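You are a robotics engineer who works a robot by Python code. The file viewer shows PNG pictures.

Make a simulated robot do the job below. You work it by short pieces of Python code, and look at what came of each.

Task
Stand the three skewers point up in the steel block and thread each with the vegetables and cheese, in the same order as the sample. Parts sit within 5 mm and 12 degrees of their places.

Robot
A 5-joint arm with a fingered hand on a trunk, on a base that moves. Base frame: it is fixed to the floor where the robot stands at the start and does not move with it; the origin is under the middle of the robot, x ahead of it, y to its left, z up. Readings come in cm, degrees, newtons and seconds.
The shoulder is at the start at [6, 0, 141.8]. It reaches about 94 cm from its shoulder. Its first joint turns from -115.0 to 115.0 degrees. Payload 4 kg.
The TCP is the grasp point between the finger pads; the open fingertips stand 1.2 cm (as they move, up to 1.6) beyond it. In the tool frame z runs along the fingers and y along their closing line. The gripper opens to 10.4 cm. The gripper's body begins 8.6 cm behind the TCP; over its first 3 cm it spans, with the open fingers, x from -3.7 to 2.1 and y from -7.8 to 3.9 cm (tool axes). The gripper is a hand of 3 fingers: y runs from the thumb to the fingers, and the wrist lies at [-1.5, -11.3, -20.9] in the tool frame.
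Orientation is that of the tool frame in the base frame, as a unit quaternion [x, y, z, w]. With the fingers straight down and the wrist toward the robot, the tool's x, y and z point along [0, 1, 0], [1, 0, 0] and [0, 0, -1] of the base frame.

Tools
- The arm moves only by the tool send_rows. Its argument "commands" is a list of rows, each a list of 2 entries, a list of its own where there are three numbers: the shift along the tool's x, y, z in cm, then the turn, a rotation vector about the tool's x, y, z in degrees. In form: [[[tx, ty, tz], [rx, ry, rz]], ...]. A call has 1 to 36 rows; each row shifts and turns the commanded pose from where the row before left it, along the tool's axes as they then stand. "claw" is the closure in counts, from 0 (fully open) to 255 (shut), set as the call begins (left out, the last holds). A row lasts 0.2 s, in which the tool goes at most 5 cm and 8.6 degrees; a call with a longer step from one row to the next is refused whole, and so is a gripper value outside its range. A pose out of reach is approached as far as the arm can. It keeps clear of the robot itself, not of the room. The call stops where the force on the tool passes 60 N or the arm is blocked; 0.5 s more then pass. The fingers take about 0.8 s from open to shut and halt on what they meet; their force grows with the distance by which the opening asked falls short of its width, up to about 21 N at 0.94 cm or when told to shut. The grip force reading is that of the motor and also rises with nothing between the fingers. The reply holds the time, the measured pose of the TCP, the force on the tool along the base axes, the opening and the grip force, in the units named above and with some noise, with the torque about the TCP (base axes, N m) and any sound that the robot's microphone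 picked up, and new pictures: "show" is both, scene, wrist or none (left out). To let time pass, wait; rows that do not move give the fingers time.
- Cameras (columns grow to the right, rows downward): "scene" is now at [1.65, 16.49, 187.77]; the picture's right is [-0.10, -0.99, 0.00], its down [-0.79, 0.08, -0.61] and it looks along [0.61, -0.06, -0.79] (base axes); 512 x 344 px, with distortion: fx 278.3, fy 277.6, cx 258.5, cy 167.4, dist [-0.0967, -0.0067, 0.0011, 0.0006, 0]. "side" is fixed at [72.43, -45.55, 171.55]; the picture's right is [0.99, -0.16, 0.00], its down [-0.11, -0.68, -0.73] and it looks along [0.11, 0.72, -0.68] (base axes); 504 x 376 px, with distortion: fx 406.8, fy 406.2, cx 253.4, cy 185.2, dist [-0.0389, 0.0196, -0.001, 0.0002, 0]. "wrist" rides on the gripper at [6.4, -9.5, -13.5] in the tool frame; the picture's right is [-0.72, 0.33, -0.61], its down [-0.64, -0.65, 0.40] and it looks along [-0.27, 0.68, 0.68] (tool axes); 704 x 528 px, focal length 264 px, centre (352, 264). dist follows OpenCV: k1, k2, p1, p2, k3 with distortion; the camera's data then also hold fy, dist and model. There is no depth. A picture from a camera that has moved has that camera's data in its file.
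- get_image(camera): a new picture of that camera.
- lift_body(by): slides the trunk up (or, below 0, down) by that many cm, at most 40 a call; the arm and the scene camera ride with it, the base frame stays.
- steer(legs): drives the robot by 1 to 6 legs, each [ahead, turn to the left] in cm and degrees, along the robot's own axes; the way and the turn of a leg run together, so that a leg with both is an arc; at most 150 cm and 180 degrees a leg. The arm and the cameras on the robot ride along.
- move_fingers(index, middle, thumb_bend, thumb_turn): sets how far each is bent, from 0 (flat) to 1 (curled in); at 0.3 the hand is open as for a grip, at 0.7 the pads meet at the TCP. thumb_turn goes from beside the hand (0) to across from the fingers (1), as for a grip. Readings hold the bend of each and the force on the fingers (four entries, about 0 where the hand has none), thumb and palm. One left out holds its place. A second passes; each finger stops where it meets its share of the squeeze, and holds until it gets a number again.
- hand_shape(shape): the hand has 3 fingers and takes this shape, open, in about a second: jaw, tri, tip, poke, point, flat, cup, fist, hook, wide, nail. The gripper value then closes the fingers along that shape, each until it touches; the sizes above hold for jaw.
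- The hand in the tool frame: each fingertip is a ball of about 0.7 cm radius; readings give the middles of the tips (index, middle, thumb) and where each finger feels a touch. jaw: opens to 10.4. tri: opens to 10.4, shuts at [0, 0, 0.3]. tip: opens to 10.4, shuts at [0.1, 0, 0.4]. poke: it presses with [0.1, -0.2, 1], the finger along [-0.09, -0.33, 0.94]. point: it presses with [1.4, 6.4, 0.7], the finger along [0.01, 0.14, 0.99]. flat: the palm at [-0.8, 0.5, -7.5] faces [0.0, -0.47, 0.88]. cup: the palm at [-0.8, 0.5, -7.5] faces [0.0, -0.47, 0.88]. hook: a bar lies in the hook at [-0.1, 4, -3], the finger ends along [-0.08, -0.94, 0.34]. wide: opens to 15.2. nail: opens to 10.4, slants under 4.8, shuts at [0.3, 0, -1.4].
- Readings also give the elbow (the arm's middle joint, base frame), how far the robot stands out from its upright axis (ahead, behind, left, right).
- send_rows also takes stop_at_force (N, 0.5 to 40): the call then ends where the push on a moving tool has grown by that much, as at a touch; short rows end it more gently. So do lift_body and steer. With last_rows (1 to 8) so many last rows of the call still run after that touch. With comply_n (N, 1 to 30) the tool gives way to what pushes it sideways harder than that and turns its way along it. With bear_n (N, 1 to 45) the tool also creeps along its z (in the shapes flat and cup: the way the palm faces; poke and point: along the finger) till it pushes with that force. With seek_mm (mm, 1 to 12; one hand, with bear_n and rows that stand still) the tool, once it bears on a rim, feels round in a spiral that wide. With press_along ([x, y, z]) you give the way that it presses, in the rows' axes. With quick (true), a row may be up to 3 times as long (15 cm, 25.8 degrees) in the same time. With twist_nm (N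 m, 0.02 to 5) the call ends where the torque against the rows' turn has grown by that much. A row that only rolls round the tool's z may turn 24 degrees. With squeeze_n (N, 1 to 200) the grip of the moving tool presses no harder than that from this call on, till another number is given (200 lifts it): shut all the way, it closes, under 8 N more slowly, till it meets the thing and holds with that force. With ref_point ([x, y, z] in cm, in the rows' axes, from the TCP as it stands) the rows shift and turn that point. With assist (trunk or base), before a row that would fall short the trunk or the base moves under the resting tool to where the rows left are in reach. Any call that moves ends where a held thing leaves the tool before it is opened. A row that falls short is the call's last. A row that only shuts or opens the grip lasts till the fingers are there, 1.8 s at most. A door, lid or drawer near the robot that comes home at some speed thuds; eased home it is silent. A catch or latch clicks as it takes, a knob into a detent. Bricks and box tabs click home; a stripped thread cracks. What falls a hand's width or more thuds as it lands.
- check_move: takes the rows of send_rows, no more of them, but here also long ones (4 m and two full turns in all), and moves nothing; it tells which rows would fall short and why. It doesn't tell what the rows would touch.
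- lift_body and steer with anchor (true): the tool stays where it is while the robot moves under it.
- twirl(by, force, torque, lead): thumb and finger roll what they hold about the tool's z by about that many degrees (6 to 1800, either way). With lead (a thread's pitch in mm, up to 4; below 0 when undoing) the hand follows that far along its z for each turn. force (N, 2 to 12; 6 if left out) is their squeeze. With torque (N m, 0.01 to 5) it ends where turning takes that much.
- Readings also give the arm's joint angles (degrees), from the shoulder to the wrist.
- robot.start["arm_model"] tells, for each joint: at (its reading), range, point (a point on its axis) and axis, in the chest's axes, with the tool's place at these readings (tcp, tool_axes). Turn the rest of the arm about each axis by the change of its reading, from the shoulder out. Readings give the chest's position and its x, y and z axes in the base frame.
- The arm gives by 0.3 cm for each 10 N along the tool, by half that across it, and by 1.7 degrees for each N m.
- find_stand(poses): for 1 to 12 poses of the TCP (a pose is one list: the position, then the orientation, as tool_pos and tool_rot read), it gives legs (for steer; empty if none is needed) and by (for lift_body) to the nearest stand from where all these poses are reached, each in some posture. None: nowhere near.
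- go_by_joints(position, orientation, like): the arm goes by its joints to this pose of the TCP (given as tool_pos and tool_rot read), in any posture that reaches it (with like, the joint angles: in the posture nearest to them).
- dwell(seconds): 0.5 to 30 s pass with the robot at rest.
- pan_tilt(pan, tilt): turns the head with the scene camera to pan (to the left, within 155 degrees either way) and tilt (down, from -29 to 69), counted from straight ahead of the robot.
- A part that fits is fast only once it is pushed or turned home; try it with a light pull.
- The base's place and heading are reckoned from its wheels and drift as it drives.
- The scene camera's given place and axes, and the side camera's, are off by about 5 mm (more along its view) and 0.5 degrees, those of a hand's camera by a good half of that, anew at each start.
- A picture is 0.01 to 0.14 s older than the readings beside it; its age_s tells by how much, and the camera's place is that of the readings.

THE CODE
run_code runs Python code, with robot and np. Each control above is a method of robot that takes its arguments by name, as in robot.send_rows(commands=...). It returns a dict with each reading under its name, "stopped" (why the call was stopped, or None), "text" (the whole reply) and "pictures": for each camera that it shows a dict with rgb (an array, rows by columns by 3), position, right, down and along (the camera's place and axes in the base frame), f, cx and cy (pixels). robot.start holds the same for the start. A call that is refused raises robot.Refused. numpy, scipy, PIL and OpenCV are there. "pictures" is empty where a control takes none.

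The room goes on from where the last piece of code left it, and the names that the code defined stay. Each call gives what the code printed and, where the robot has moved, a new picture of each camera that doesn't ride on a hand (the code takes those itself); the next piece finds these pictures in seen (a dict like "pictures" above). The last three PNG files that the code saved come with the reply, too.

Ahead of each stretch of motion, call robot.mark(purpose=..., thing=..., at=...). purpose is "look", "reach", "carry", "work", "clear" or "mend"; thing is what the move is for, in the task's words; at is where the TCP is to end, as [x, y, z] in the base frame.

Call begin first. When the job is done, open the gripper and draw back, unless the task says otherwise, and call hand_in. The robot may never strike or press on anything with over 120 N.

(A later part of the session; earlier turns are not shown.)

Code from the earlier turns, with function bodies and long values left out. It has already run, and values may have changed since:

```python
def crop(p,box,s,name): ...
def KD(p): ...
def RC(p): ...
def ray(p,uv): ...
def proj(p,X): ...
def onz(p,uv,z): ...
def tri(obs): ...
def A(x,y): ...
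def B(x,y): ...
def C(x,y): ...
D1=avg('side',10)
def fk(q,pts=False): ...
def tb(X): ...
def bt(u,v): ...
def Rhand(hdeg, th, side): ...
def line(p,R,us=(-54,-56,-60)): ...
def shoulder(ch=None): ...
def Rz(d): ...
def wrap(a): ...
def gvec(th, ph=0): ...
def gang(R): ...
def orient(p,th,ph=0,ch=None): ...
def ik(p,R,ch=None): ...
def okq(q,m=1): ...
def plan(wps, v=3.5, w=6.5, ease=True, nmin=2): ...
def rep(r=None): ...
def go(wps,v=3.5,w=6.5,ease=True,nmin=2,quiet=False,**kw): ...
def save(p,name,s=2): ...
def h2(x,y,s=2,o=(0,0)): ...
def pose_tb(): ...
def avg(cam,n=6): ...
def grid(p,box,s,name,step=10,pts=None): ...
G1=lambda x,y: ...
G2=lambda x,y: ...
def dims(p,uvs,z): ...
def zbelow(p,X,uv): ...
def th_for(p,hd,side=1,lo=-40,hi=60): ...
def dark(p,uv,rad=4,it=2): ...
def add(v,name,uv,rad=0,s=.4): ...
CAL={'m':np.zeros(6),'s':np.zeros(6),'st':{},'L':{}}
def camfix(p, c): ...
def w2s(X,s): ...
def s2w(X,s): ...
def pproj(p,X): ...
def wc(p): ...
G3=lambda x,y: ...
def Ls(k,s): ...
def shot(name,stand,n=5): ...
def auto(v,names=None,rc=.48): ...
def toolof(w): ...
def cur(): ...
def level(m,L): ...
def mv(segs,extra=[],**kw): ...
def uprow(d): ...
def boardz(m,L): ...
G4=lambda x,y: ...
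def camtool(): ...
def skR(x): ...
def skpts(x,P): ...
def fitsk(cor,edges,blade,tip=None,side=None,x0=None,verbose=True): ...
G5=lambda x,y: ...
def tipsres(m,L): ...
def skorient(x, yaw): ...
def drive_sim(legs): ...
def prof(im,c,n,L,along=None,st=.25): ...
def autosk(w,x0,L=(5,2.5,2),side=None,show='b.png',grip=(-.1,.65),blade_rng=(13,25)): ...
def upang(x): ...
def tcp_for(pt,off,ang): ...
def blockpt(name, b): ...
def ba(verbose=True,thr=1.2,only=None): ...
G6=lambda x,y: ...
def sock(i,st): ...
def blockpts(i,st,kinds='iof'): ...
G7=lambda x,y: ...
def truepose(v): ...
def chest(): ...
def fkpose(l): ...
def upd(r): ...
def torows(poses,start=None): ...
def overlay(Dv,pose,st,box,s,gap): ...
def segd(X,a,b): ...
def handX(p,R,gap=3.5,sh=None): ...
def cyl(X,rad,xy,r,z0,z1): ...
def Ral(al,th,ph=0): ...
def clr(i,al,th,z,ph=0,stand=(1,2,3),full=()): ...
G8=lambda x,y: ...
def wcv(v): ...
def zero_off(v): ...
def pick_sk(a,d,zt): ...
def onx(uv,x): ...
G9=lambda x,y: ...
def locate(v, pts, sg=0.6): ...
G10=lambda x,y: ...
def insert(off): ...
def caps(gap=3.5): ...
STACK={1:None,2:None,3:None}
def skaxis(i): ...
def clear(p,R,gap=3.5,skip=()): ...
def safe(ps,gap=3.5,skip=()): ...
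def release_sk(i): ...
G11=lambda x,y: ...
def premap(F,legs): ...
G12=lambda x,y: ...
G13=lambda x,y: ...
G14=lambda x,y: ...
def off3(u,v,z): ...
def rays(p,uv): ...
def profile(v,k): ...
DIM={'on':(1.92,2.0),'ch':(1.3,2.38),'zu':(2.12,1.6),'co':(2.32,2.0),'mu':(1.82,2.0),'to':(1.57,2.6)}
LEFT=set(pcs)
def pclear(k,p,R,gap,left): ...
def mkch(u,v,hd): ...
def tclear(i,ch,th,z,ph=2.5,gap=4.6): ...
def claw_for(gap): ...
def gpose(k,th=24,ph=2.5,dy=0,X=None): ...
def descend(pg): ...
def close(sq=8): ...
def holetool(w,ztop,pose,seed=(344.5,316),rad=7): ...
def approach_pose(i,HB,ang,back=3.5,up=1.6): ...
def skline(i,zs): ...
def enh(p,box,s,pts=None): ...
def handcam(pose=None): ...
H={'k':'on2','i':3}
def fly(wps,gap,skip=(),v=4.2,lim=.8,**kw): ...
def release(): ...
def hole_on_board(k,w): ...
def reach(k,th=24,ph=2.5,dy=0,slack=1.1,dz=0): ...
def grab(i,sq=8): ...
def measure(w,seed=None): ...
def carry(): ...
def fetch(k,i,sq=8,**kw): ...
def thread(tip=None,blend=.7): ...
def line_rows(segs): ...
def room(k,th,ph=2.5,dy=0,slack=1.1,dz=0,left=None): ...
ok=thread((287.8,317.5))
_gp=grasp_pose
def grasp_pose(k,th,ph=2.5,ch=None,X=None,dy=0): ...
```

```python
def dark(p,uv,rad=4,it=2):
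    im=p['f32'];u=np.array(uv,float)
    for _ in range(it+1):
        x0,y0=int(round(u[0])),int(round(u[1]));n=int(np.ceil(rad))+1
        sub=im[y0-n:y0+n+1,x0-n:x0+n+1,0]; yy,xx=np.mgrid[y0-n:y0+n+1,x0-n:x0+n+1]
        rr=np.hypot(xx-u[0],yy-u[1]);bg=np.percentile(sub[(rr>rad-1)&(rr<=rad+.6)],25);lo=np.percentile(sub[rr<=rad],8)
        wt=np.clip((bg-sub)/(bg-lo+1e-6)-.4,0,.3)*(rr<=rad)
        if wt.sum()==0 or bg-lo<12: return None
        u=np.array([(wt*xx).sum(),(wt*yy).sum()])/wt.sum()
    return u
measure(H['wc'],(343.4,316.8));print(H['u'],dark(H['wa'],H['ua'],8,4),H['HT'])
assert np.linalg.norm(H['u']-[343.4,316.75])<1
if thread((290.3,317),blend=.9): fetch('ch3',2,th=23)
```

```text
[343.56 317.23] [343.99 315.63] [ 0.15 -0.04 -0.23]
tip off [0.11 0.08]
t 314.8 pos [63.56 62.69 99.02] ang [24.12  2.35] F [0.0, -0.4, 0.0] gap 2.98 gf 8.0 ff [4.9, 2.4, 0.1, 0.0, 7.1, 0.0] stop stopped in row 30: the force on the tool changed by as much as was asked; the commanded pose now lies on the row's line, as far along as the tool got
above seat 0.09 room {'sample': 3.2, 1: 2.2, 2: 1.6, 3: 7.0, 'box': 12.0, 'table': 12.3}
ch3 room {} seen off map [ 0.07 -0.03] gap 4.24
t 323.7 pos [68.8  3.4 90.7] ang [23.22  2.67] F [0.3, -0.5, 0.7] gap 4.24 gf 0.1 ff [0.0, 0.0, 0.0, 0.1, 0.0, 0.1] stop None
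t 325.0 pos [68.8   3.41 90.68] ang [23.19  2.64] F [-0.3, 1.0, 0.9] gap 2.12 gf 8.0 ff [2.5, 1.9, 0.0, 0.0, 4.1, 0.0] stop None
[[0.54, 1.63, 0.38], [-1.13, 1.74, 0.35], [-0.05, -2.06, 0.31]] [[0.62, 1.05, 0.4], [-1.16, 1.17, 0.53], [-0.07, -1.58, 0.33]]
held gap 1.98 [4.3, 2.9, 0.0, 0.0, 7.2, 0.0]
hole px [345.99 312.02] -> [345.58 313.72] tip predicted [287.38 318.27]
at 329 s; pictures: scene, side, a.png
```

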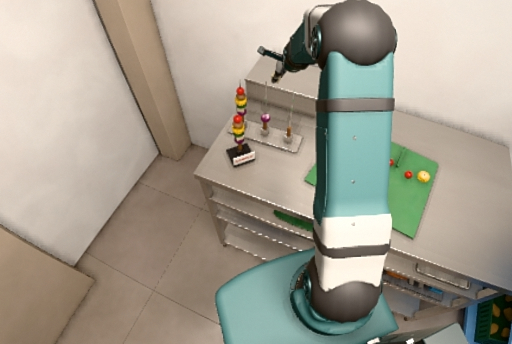

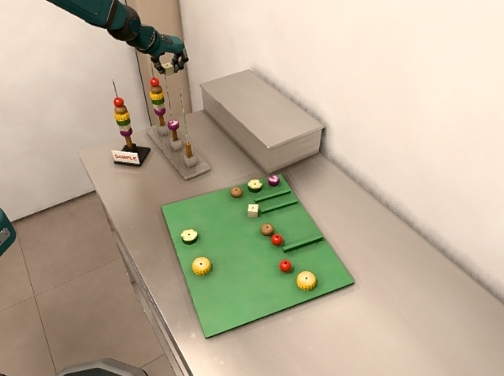

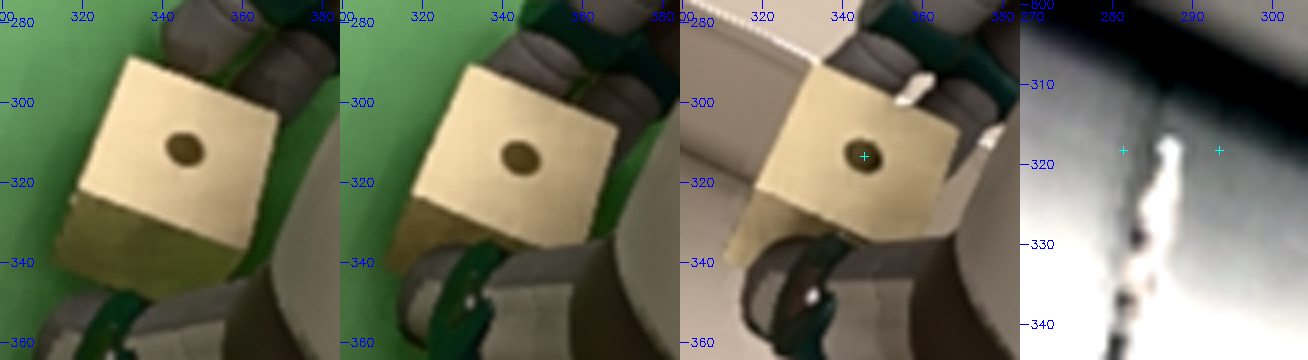

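```python
ok=thread((287.1,317.5))
for th in(21,23,27):
    print('zu3',th,[room('zu3',th,ph,dy,sl) for ph,dy,sl in((2.5,0,.9),(2.5,.12,.9),(4.5,.1,.9))])
    print('on3',th,[room('on3',th,ph,dy,sl) for ph,dy,sl in((2.5,0,.9),(2.5,-.2,.9),(0,-.2,.9))])
```

```text
tip off [0.02 0.06]
t 339.8 pos [ 63.67  62.89 100.87] ang [23.34  2.48] F [0.4, -0.4, 0.3] gap 2.05 gf 7.8 ff [5.3, 2.8, 0.0, 0.0, 8.0, 0.1] stop stopped in row 28: the force on the tool changed by as much as was asked; the commanded pose now lies on the row's line, as far along as the tool got
above seat 0.05 room {'sample': 3.1, 1: 2.2, 2: 1.5, 3: 6.9, 'box': 12.4, 'table': 14.2}
zu3 21 [{'on3': -0.1, 'mu1': 0.1}, {'on3': 0.0, 'mu1': 0.0}, {'on3': 0.1, 'mu1': -0.1}]
on3 21 [{'zu3': -0.3}, {'zu3': -0.1}, {'zu3': 0.0}]
zu3 23 [{'on3': -0.0, 'mu1': 0.1}, {'on3': 0.1, 'mu1': 0.1}, {'on3': 0.1, 'mu1': -0.1}]
on3 23 [{'zu3': -0.3}, {'zu3': -0.1}, {'zu3': 0.0}]
zu3 27 [{'on3': 0.1, 'mu1': 0.2}, {'on3': 0.2, 'mu1': 0.2}, {'on3': 0.2, 'mu1': -0.0}]
on3 27 [{'zu3': -0.2}, {'zu3': -0.0}, {'zu3': 0.1}]
at 340 s; pictures: scene, side
```

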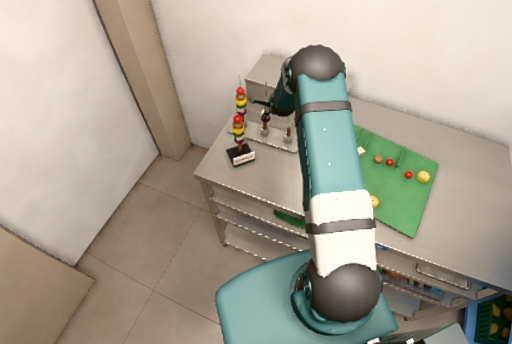

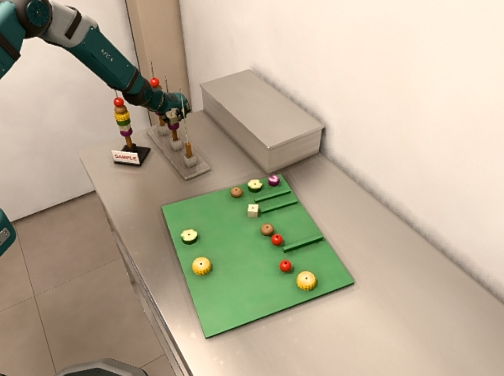

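```python
if ok: fetch('zu3',2,th=24,dy=.1,slack=.85)
```

```text
zu3 room {'on3': 0.1, 'mu1': 0.1} seen off map [-0.01 -0.15] gap 5.02
t 347.6 pos [85.59 39.83 90.58] ang [23.87  2.56] F [-0.9, -0.6, 0.3] gap 5.02 gf 0.0 ff [0.1, 0.8, 0.0, 0.0, 0.0, 0.0] stop None
t 348.7 pos [85.64 39.79 90.62] ang [23.86  2.62] F [-1.1, -0.1, 0.4] gap 3.57 gf 7.8 ff [3.5, 2.5, 0.0, 0.1, 5.4, 0.0] stop None
[[0.54, 2.49, 0.39], [-1.08, 2.36, 0.39], [0.04, -2.68, 0.26]] [[0.58, 1.94, 0.37], [-1.09, 2.03, 0.68], [-0.07, -2.05, 0.24]]
held gap 3.53 [5.5, 2.3, 0.1, 0.1, 7.5, 0.1]
hole px [344.28 317.03] -> [344.36 318.88] tip predicted [290.7  316.22]
at 352 s; pictures: scene, side, a.png
```

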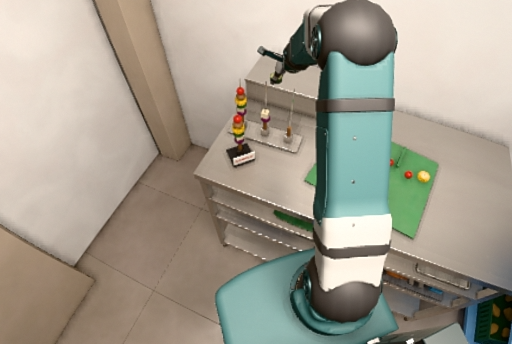

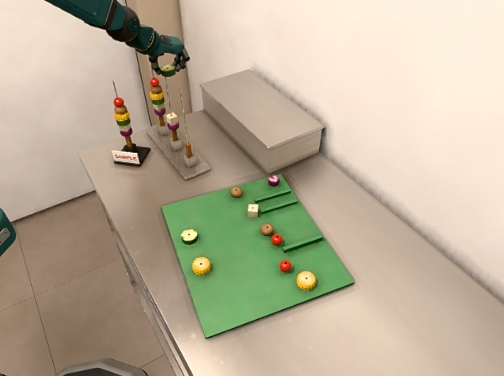

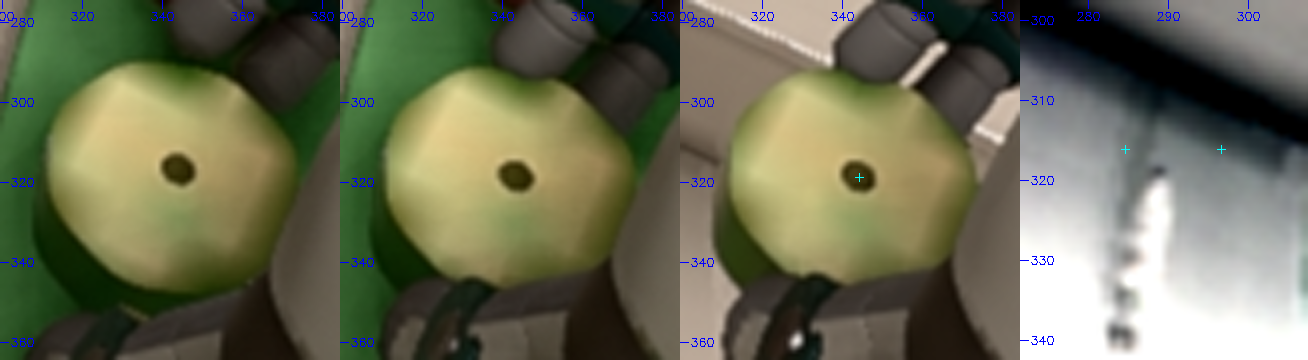

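```python
if thread((289.1,318.3),blend=.8): fetch('co3',2,th=24,dy=-.05,slack=1.0)
```

```text
tip off [-0.2  -0.06]
t 361.7 pos [ 63.42  62.84 103.23] ang [24.02  2.77] F [-0.3, 0.2, 0.0] gap 3.48 gf 7.9 ff [5.0, 2.3, 0.1, 0.0, 7.5, 0.0] stop stopped in row 27: the force on the tool changed by as much as was asked; the commanded pose now lies on the row's line, as far along as the tool got
above seat 0.15 room {'sample': 3.5, 1: 2.3, 2: 1.5, 3: 6.9, 'box': 12.8, 'table': 16.6}
co3 room {} seen off map [-0.04 -0.08] gap 5.56
t 370.3 pos [92.34  5.64 90.75] ang [23.91  2.38] F [0.6, 0.6, -0.6] gap 5.56 gf 0.0 ff [0.1, 0.0, 0.0, 0.0, 0.1, 0.0] stop None
t 371.6 pos [92.37  5.63 90.81] ang [23.93  2.43] F [0.0, 0.1, 0.7] gap 3.8 gf 6.0 ff [4.0, 0.7, 0.0, 0.0, 4.9, 0.1] stop None
[[0.6, 2.54, 0.37], [-1.12, 2.51, 0.33], [-0.01, -2.81, 0.24]] [[0.57, 2.0, 0.38], [-0.94, 1.91, 0.36], [-0.05, -2.34, 0.4]]
held gap 3.68 [5.7, 1.6, 0.0, 0.0, 7.2, 0.0]
hole px [343.68 315.92] -> [342.81 316.67] tip predicted [289.77 318.7 ]
at 376 s; pictures: scene, side, a.png
```

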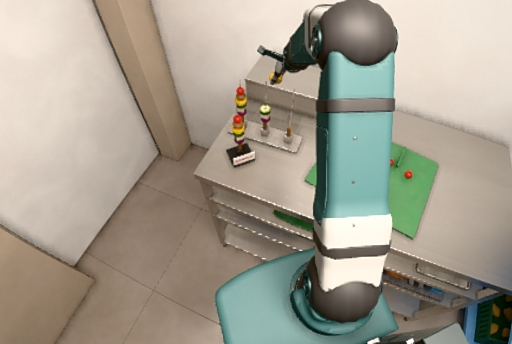

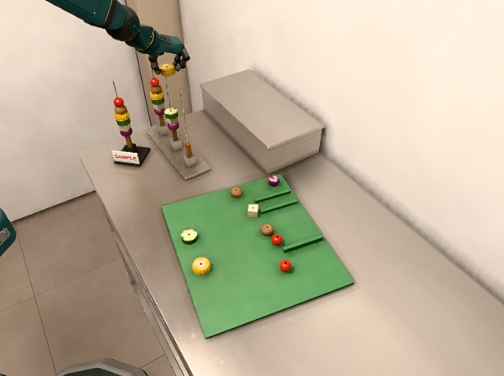

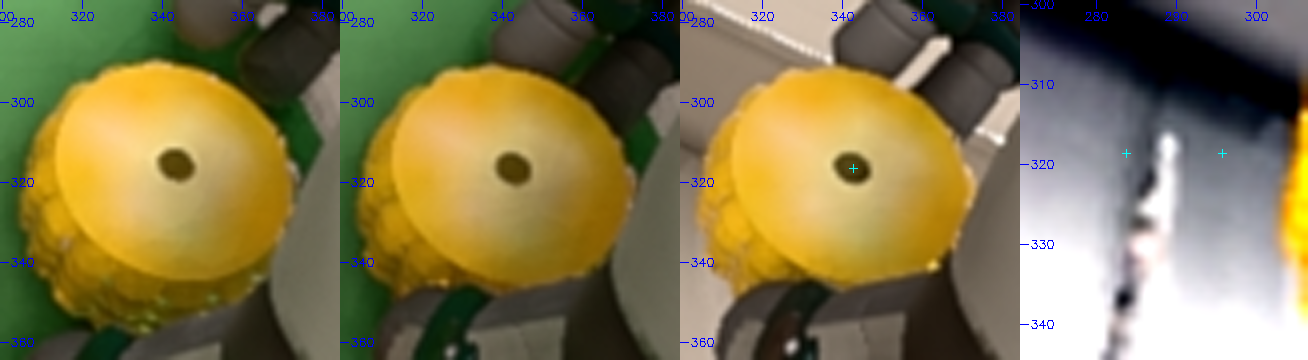

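```python
STACK[2]+=.08
if thread((289.1,316.6)): fetch('mu1',2,th=22)
```

```text
tip off [0.07 0.16]
t 385.2 pos [ 63.54  62.83 104.97] ang [24.    2.43] F [0.0, -0.1, 0.8] gap 3.78 gf 7.6 ff [5.4, 1.8, 0.0, 0.0, 7.0, 0.1] stop stopped in row 25: the force on the tool changed by as much as was asked; the commanded pose now lies on the row's line, as far along as the tool got
above seat 0.04 room {'sample': 4.6, 1: 2.2, 2: 1.6, 3: 7.1, 'box': 13.1, 'table': 18.4}
mu1 room {} seen off map [-0.05 -0.09] gap 4.72
t 392.9 pos [79.91 37.91 90.56] ang [22.    2.49] F [0.6, -1.0, -0.4] gap 4.72 gf 0.1 ff [0.0, 0.1, 0.0, 0.1, 0.0, 0.1] stop None
t 394.4 pos [79.93 37.92 90.63] ang [22.02  2.55] F [-0.3, -1.0, 0.9] gap 2.96 gf 8.3 ff [4.2, 2.6, 0.0, 0.0, 5.7, 0.0] stop None
[[0.45, 2.08, 0.43], [-1.08, 2.03, 0.4], [0.01, -2.34, 0.26]] [[0.39, 1.55, 0.42], [-0.97, 1.67, 0.51], [-0.07, -1.84, 0.38]]
held gap 2.91 [4.3, 2.2, 0.0, 0.0, 6.3, 0.1]
hole px [347.05 314.61] -> [346.15 316.2 ] tip predicted [287.8  316.54]
at 398 s; pictures: scene, side, a.png
```

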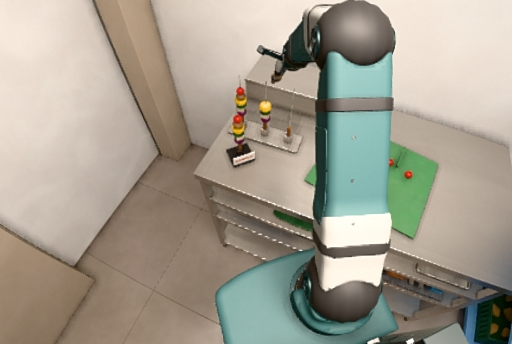

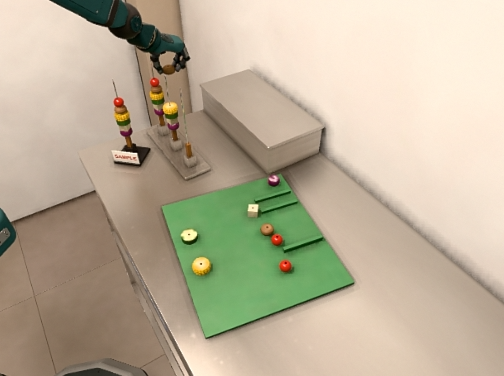

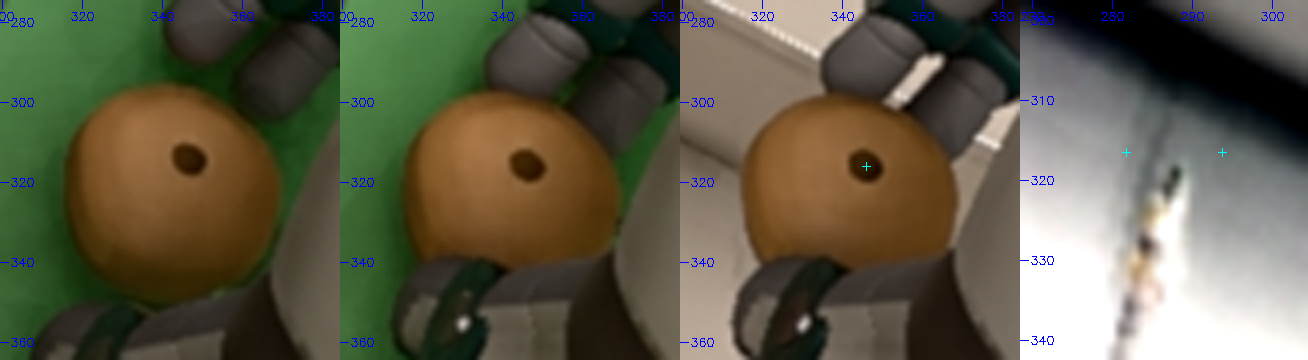

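```python
ok=thread((288.3,317.7))
for th in(14,16,18):
    print(th,[room('to2',th,ph,dy,.85,dz) for ph,dy,dz in((2.5,.1,0),(2.5,.1,.2),(6,.1,0),(6,.1,.15),(9,.1,.1))])
print([tclear(2,chest(),th,109,ph) for th,ph in((14,6),(16,6),(18,6))])
```

```text
tip off [-0.03 -0.09]
t 406.0 pos [ 63.47  63.03 106.81] ang [21.95  2.59] F [0.1, -0.3, 1.5] gap 2.91 gf 7.9 ff [4.6, 2.2, 0.1, 0.1, 6.8, 0.1] stop stopped in row 24: the force on the tool changed by as much as was asked; the commanded pose now lies on the row's line, as far along as the tool got
above seat 0.07 room {'sample': 5.6, 1: 2.5, 2: 1.2, 3: 6.8, 'box': 14.1, 'table': 20.2}
14 [{'rail1': 0.1}, {'rail1': 0.2}, {'rail1': 0.3}, {'rail1': 0.3}, {'rail1': 0.4}]
16 [{'rail1': -0.0}, {'rail1': 0.1}, {'rail1': 0.2}, {'rail1': 0.3}, {'rail1': 0.3}]
18 [{'rail1': -0.1}, {'rail1': 0.0}, {'rail1': 0.1}, {'rail1': 0.2}, {'rail1': 0.3}]
[{'samp': 6.3, 1: 4.0, 2: 0.5, 3: 6.1}, {'samp': 6.5, 1: 3.7, 2: 0.7, 3: 6.2}, {'samp': 6.6, 1: 3.4, 2: 0.9, 3: 6.4}]
at 406 s; pictures: scene, side
```

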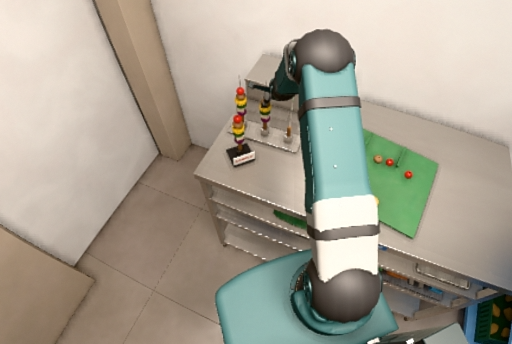

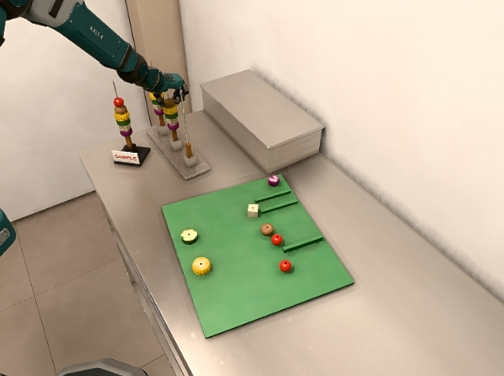

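```python
if ok: fetch('to2',2,sq=6,th=17,ph=6,dy=.1,slack=.85,dz=.05)
```

```text
to2 room {'rail1': 0.2} seen off map [-0.02 -0.04] gap 4.07
t 414.0 pos [87.9  18.66 91.  ] ang [17.13  6.22] F [-0.4, 1.3, 1.9] gap 4.09 gf 0.0 ff [0.0, 1.4, 0.0, 0.1, 0.0, 0.1] stop None
t 415.4 pos [87.91 18.67 90.98] ang [17.11  6.18] F [-0.2, 0.5, 0.0] gap 2.54 gf 5.6 ff [2.5, 1.1, 0.0, 0.1, 3.5, 0.0] stop None
[[0.59, 1.68, 0.23], [-1.12, 1.66, 0.4], [-0.04, -2.08, 0.23]] [[0.48, 1.25, 0.29], [-0.95, 1.23, 0.33], [0.03, -1.46, 0.39]]
held gap 2.14 [3.3, 1.3, 0.0, 0.0, 4.3, 0.0]
hole px [349.44 312.97] -> [348.8  314.41] tip predicted [291.7 308.9]
at 419 s; pictures: scene, side, a.png
```

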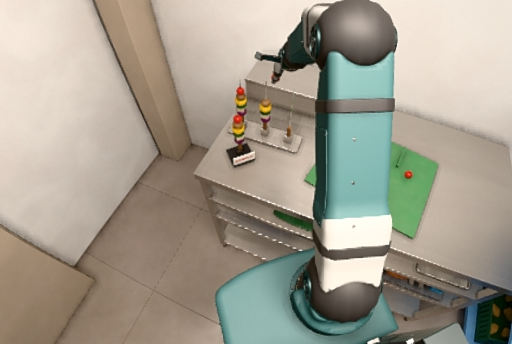

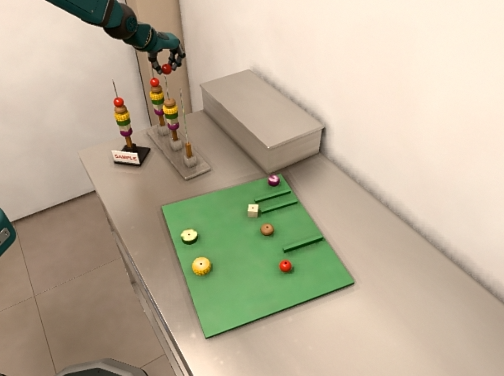

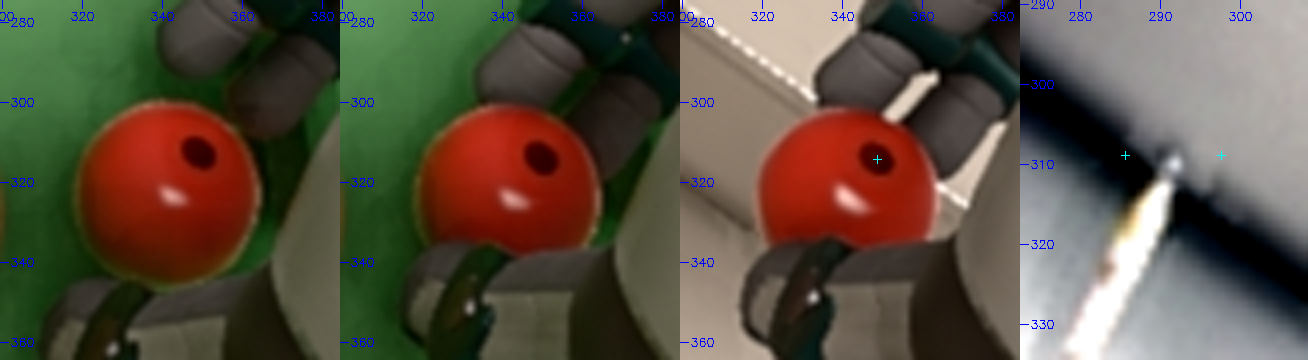

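```python
if thread((292.1,309.3)): fetch('on3',1,th=24,slack=1.0)
```

```text
tip off [ 0.01 -0.04]
t 427.0 pos [ 63.5   62.99 109.16] ang [17.01  5.95] F [0.9, -0.5, 1.5] gap 2.22 gf 5.8 ff [3.9, 2.0, 0.0, 0.0, 5.1, 0.1] stop stopped in row 22: the force on the tool changed by as much as was asked; the commanded pose now lies on the row's line, as far along as the tool got
above seat -0.02 room {'sample': 6.7, 1: 3.5, 2: 0.8, 3: 6.4, 'box': 15.7, 'table': 23.1}
on3 room {} seen off map [-0.04 -0.01] gap 4.71
t 434.3 pos [91.56 40.91 90.8 ] ang [23.95  2.44] F [0.5, -0.2, 0.4] gap 4.71 gf 0.1 ff [0.1, 0.0, 0.0, 0.0, 0.0, 0.1] stop None
t 435.6 pos [91.58 40.92 90.85] ang [23.98  2.49] F [0.4, -0.2, 1.4] gap 3.09 gf 4.9 ff [4.0, 0.5, 0.0, 0.0, 4.5, 0.0] stop None
[[0.67, 2.0, 0.48], [-1.09, 2.13, 0.42], [-0.04, -2.6, 0.32]] [[0.47, 1.55, 0.52], [-0.87, 1.58, 0.59], [-0.09, -1.99, 0.43]]
held gap 2.86 [4.6, 1.9, 0.0, 0.1, 6.7, 0.0]
hole px [343.26 316.94] -> [342.7  318.12] tip predicted [285.41 322.59]
at 439 s; pictures: scene, side, a.png
```

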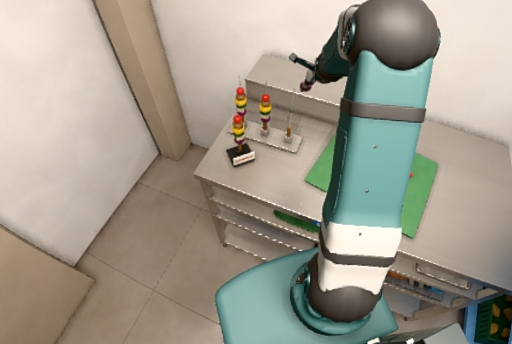

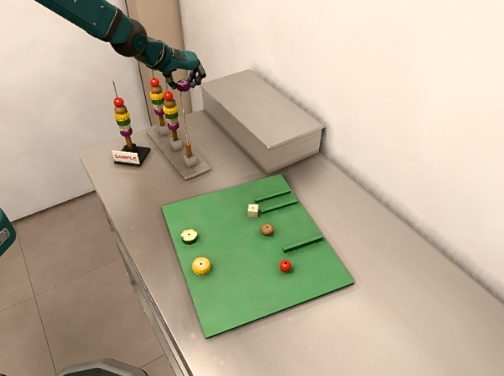

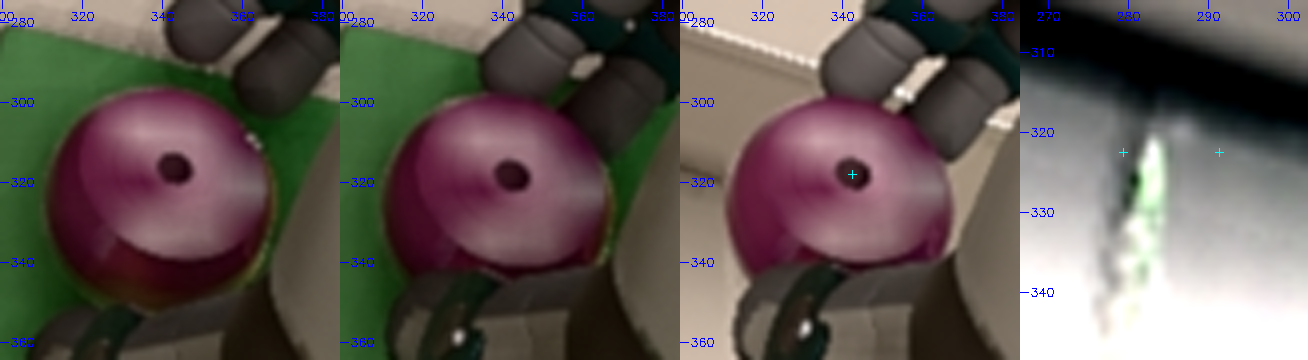

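```python
ok=thread((283.2,320.3),blend=.9)
print(room('ch2',23,2.5,0,.5),room('ch2',23,4,.1,.5,.1))
if ok: fetch('ch2',1,th=23,ph=3.5,dy=.05,slack=.5,dz=.08)
```

```text
tip off [0.03 0.24]
t 449.9 pos [67.82 53.7  99.1 ] ang [23.73  2.23] F [0.6, -0.1, 2.0] gap 2.92 gf 7.6 ff [6.0, 1.5, 0.0, 0.0, 7.2, 0.1] stop stopped in row 28: the force on the tool changed by as much as was asked; the commanded pose now lies on the row's line, as far along as the tool got
above seat 0.18 room {'sample': 10.4, 1: 1.5, 2: 7.0, 3: 16.9, 'box': 12.0, 'table': 12.3}
{'rail0': -0.0} {'rail0': 0.1}
hole not seen [332.7  337.35] [332.73 346.74]
ch2 room {'rail0': 0.1} seen off map [0. 0.] gap 3.46
t 457.9 pos [83.46 29.67 90.87] ang [23.07  3.39] F [-0.3, -0.1, -0.2] gap 3.5 gf 0.0 ff [0.8, 0.2, 0.0, 0.0, 0.1, 0.0] stop stopped in row 11: the force on the tool changed by as much as was asked; the commanded pose now lies on the row's line, as far along as the tool got
touch [[0.16, 2.55, 1.16], [-0.71, 2.4, 1.2], None] short by -0.005211342719420031
t 459.2 pos [83.49 29.69 90.88] ang [23.04  3.43] F [-0.4, 0.3, 0.5] gap 2.31 gf 5.4 ff [3.2, 1.7, 0.1, 0.0, 4.7, 0.1] stop None
[[0.53, 2.04, 0.45], [-1.08, 1.82, 0.39], [-0.03, -1.79, 0.27]] [[0.59, 1.46, 0.44], [-1.01, 1.32, 0.29], [-0.12, -1.21, 0.32]]
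held gap 2.32 [2.9, 2.1, 0.1, 0.0, 5.0, 0.1]
hole px [345.97 312.2 ] -> [346.71 312.59] tip predicted [287.81 318.16]
at 462 s; pictures: scene, side, a.png
```

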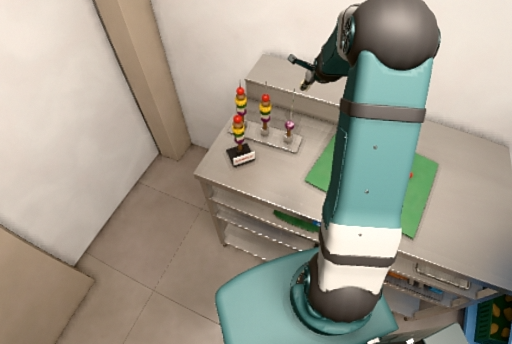

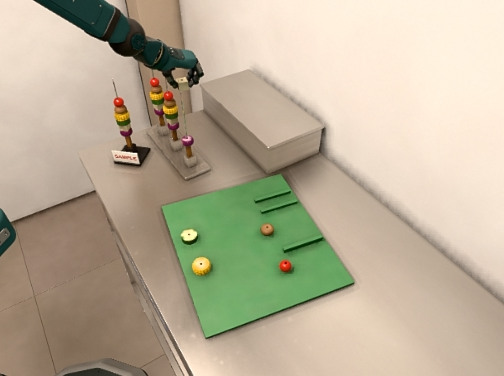

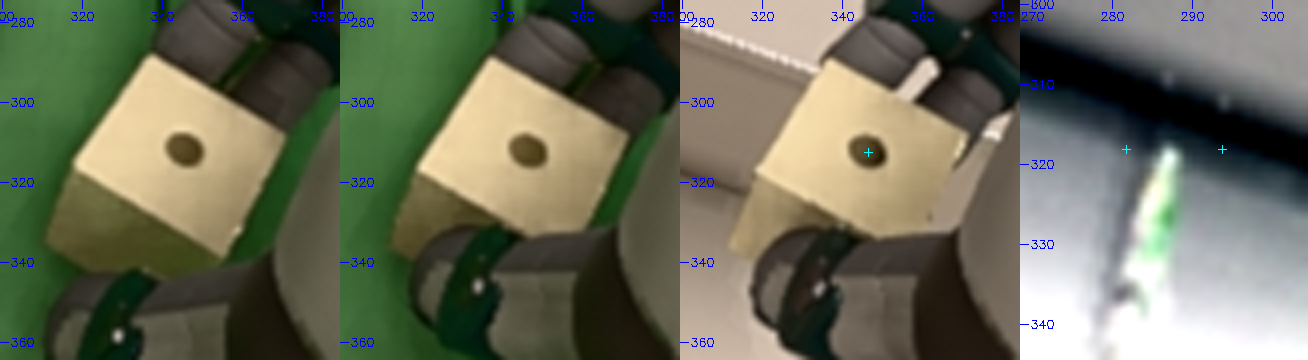

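```python
if thread((287.4,317.7)): fetch('zu2',1,th=23)
```

```text
tip off [0.01 0.05]
t 472.8 pos [ 67.54  53.8  101.03] ang [23.23  3.17] F [0.4, 0.0, 1.3] gap 2.08 gf 6.3 ff [3.3, 1.5, 0.0, 0.0, 5.2, 0.0] stop stopped in row 29: the force on the tool changed by as much as was asked; the commanded pose now lies on the row's line, as far along as the tool got
above seat 0.03 room {'sample': 11.1, 1: 1.3, 2: 7.0, 3: 17.0, 'box': 12.8, 'table': 14.4}
zu2 room {} seen off map [ 0.03 -0.05] gap 5.12
t 480.2 pos [65.82 23.71 90.67] ang [22.88  2.51] F [-0.2, 0.2, 0.0] gap 5.12 gf 0.2 ff [0.0, 0.0, 0.0, 0.0, 0.0, 0.0] stop None
t 481.7 pos [65.82 23.71 90.66] ang [22.88  2.51] F [0.3, 0.0, 0.5] gap 3.63 gf 6.7 ff [3.0, 1.5, 0.0, 0.0, 4.7, 0.1] stop None
[[0.58, 2.56, 0.36], [-1.08, 2.45, 0.37], [0.03, -2.55, 0.37]] [[0.38, 1.98, 0.29], [-0.92, 1.85, 0.42], [0.01, -2.07, 0.31]]
held gap 3.57 [4.4, 2.0, 0.1, 0.1, 6.6, 0.1]
hole px [342.99 319.15] -> [344.06 317.87] tip predicted [284.77 319.34]
at 485 s; pictures: scene, side, a.png
```

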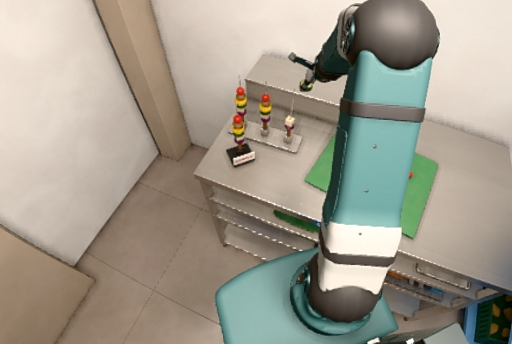

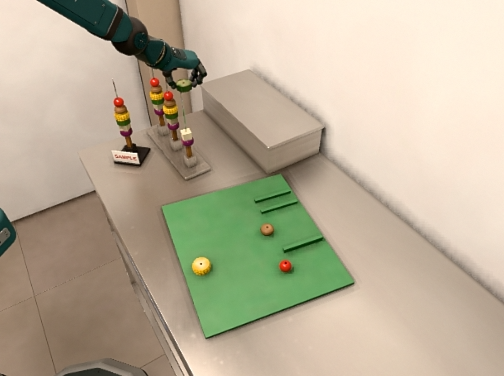

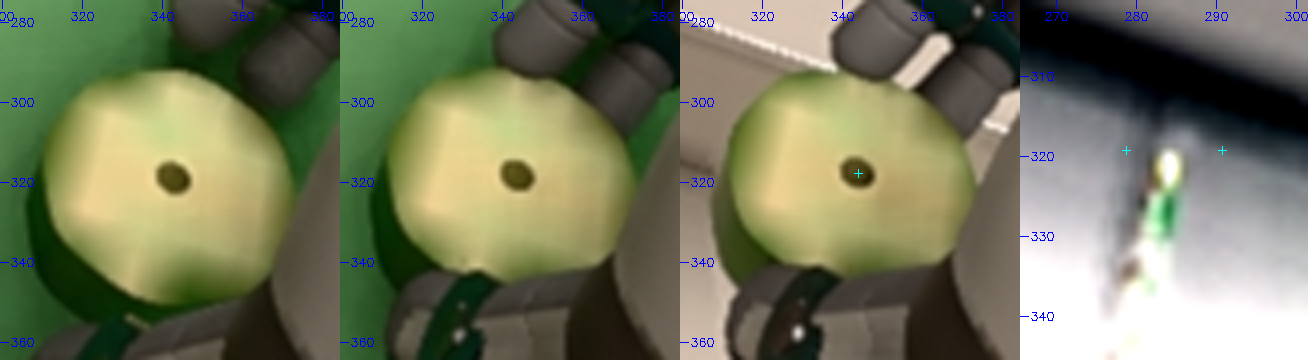

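```python
if thread((284.4,319.3)): fetch('co1',1,th=24)
```

```text
tip off [-0.02  0.02]
t 494.2 pos [ 67.49  53.64 103.31] ang [22.96  2.51] F [-0.1, -0.4, 0.5] gap 3.5 gf 8.1 ff [5.5, 3.0, 0.1, 0.0, 7.0, 0.0] stop stopped in row 26: the force on the tool changed by as much as was asked; the commanded pose now lies on the row's line, as far along as the tool got
above seat 0.14 room {'sample': 11.3, 1: 1.3, 2: 7.1, 3: 17.0, 'box': 12.8, 'table': 16.7}
co1 room {} seen off map [0.03 0.01] gap 5.69
t 502.0 pos [68.42 13.71 90.84] ang [24.03  2.57] F [0.0, 0.1, 0.0] gap 5.69 gf 0.0 ff [0.0, 0.1, 0.0, 0.1, 0.0, 0.0] stop None
t 503.3 pos [68.37 13.7  90.83] ang [24.    2.52] F [-0.7, -0.7, 0.0] gap 3.86 gf 7.6 ff [3.4, 1.9, 0.0, 0.0, 5.3, 0.0] stop None
[[0.62, 2.54, 0.37], [-1.16, 2.5, 0.39], [0.0, -2.93, 0.36]] [[0.43, 2.05, 0.37], [-1.11, 1.84, 0.55], [0.08, -2.25, 0.4]]
held gap 3.74 [4.5, 2.7, 0.1, 0.0, 7.2, 0.0]
hole px [344.64 316.92] -> [343.97 317.48] tip predicted [289.61 318.94]
at 507 s; pictures: scene, side, a.png
```

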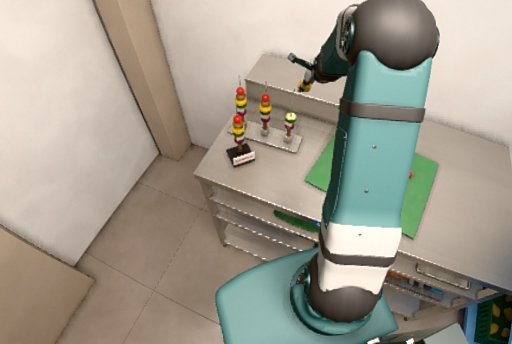

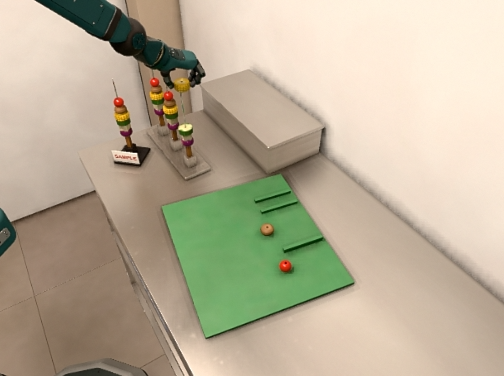

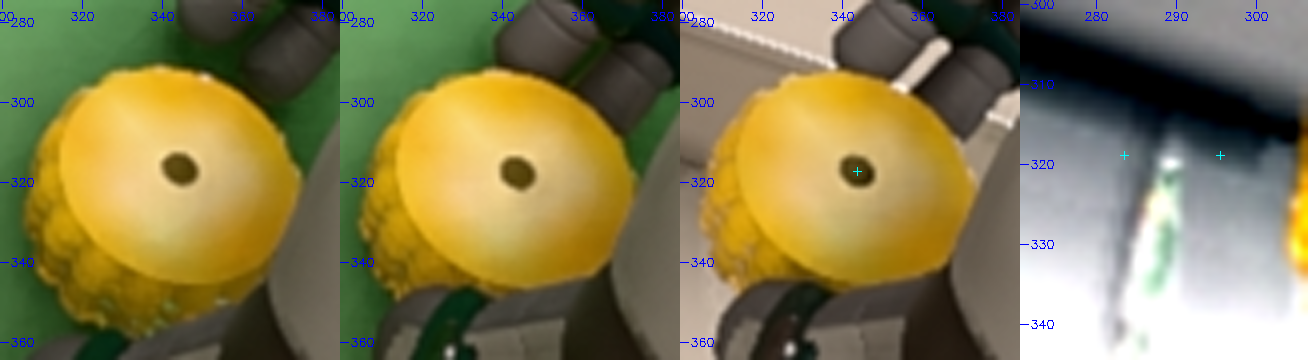

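```python
STACK[1]+=.08
if thread((289.5,319)): fetch('mu2',1,th=22)
```

```text
tip off [-0.01  0.  ]
t 515.7 pos [ 67.71  53.81 105.02] ang [24.11  2.54] F [1.1, 0.6, 1.3] gap 3.56 gf 8.2 ff [4.3, 3.1, 0.0, 0.0, 7.6, 0.0] stop stopped in row 24: the force on the tool changed by as much as was asked; the commanded pose now lies on the row's line, as far along as the tool got
above seat 0.0 room {'sample': 11.9, 1: 1.5, 2: 7.1, 3: 16.9, 'box': 13.2, 'table': 18.5}
mu2 room {} seen off map [-0.01 -0.09] gap 4.76
t 523.2 pos [86.29 22.66 90.7 ] ang [21.82  2.39] F [-1.1, 0.2, 0.5] gap 4.76 gf 0.0 ff [0.0, 0.1, 0.1, 0.1, 0.0, 0.0] stop None
t 524.5 pos [86.24 22.65 90.69] ang [21.8   2.35] F [-0.1, -0.1, 0.9] gap 3.05 gf 7.1 ff [3.5, 1.1, 0.1, 0.1, 4.7, 0.0] stop None
[[0.59, 1.99, 0.44], [-1.1, 2.07, 0.31], [-0.03, -2.42, 0.37]] [[0.46, 1.62, 0.41], [-0.91, 1.47, 0.36], [0.04, -1.92, 0.41]]
held gap 2.95 [4.6, 1.8, 0.0, 0.1, 6.1, 0.0]
hole px [344.55 315.74] -> [344.92 316.78] tip predicted [285.72 316.74]
at 528 s; pictures: scene, side, a.png
```

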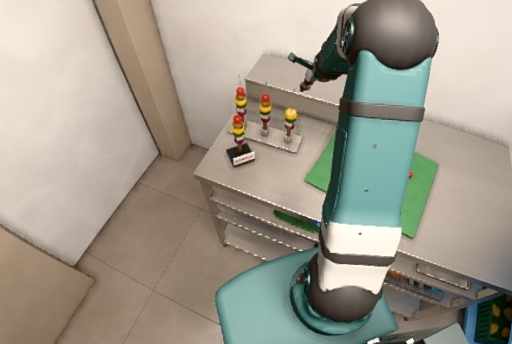

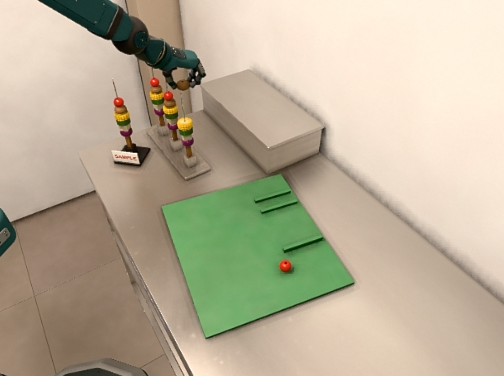

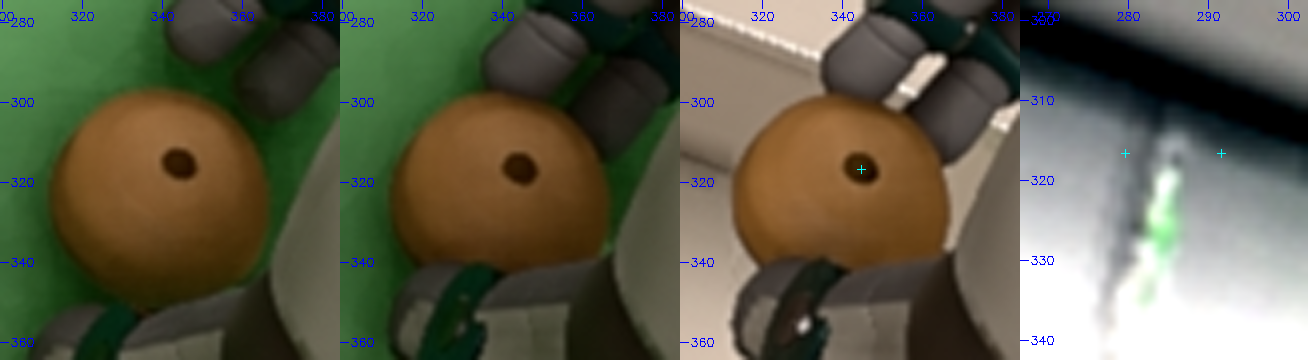

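```python
if thread((285.9,317.2)): fetch('to3',1,sq=6,th=18,slack=1.0)
```

```text
tip off [-0.02 -0.04]
t 536.1 pos [ 67.77  53.82 106.84] ang [21.74  2.42] F [-0.6, 0.2, 0.3] gap 2.95 gf 8.3 ff [4.4, 2.1, 0.1, 0.0, 5.8, 0.0] stop stopped in row 24: the force on the tool changed by as much as was asked; the commanded pose now lies on the row's line, as far along as the tool got
above seat -0.04 room {'sample': 12.4, 1: 1.1, 2: 7.1, 3: 17.0, 'box': 14.1, 'table': 20.4}
to3 room {} seen off map [-0.02 -0.08] gap 4.21
t 543.9 pos [88.4  10.4  90.92] ang [17.71  2.53] F [-0.3, -0.2, 0.7] gap 4.21 gf 0.0 ff [0.0, 0.1, 0.0, 0.0, 0.0, 0.0] stop None
t 545.2 pos [88.4  10.4  90.94] ang [17.71  2.53] F [-0.3, 0.6, 0.7] gap 2.43 gf 5.7 ff [1.9, 1.3, 0.0, 0.0, 3.2, 0.0] stop None
[[0.58, 1.59, 0.45], [-1.12, 1.57, 0.39], [0.01, -2.24, 0.35]] [[0.41, 1.1, 0.38], [-0.87, 1.15, 0.35], [-0.03, -1.59, 0.44]]
held gap 2.24 [2.9, 1.8, 0.1, 0.0, 4.6, 0.0]
hole px [349.14 313.51] -> [347.94 315.87] tip predicted [282.24 319.92]
at 549 s; pictures: scene, side, a.png
```

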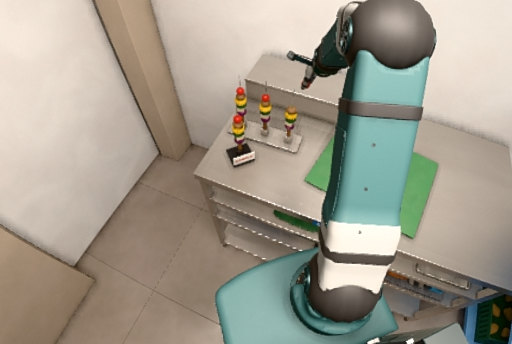

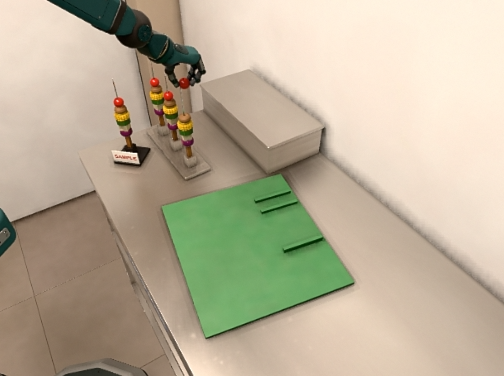

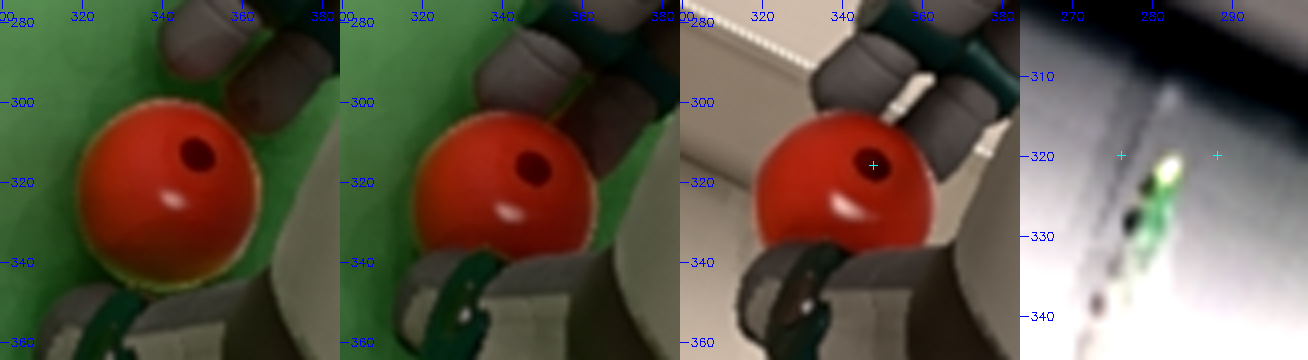

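```python
if thread((282.8,319.8)):
    wps=release();a=np.array(gang(cur()[1]))
    wps+=[np.r_[bt(-3,-17),120.5,a]]
    fly(wps,4.2,(1,))
    robot.mark(purpose='clear',thing='skewer',at=[*bt(-12,-36),121])
    fly([np.r_[bt(-12,-36),121,a]],10.4,claw=0);rep()
    DF=avg('side',12);SF=avg('scene',8)
    grid(DF,(95,45,225,185),8,'a.png',20);grid(SF,(205,65,325,175),9,'b.png',20)
    print('sample change',np.abs(DF['f32']-D1['f32'])[75:168,106:140].mean(),LEFT,STACK)
```

```text
tip off [ 0.04 -0.02]
t 556.5 pos [ 67.83  53.87 109.21] ang [17.69  2.61] F [-0.7, 0.1, 0.9] gap 2.15 gf 4.5 ff [2.8, 1.6, 0.0, 0.1, 4.3, 0.0] stop stopped in row 22: the force on the tool changed by as much as was asked; the commanded pose now lies on the row's line, as far along as the tool got
above seat 0.11 room {'sample': 13.1, 1: 1.0, 2: 6.8, 3: 16.7, 'box': 15.2, 'table': 22.7}
t 561.3 pos [ 68.    24.73 120.9 ] ang [17.59  2.16] F [0.8, 0.7, 1.0] gap 9.52 gf 0.0 ff [0.0, 0.0, 0.0, 0.0, 0.1, 0.0] stop None
sample change 56.03127415268441 set() {1: 109.85999999999999, 2: 109.85999999999999, 3: 109.87999999999998}
at 569 s; pictures: scene, side, a.png, b.png
```

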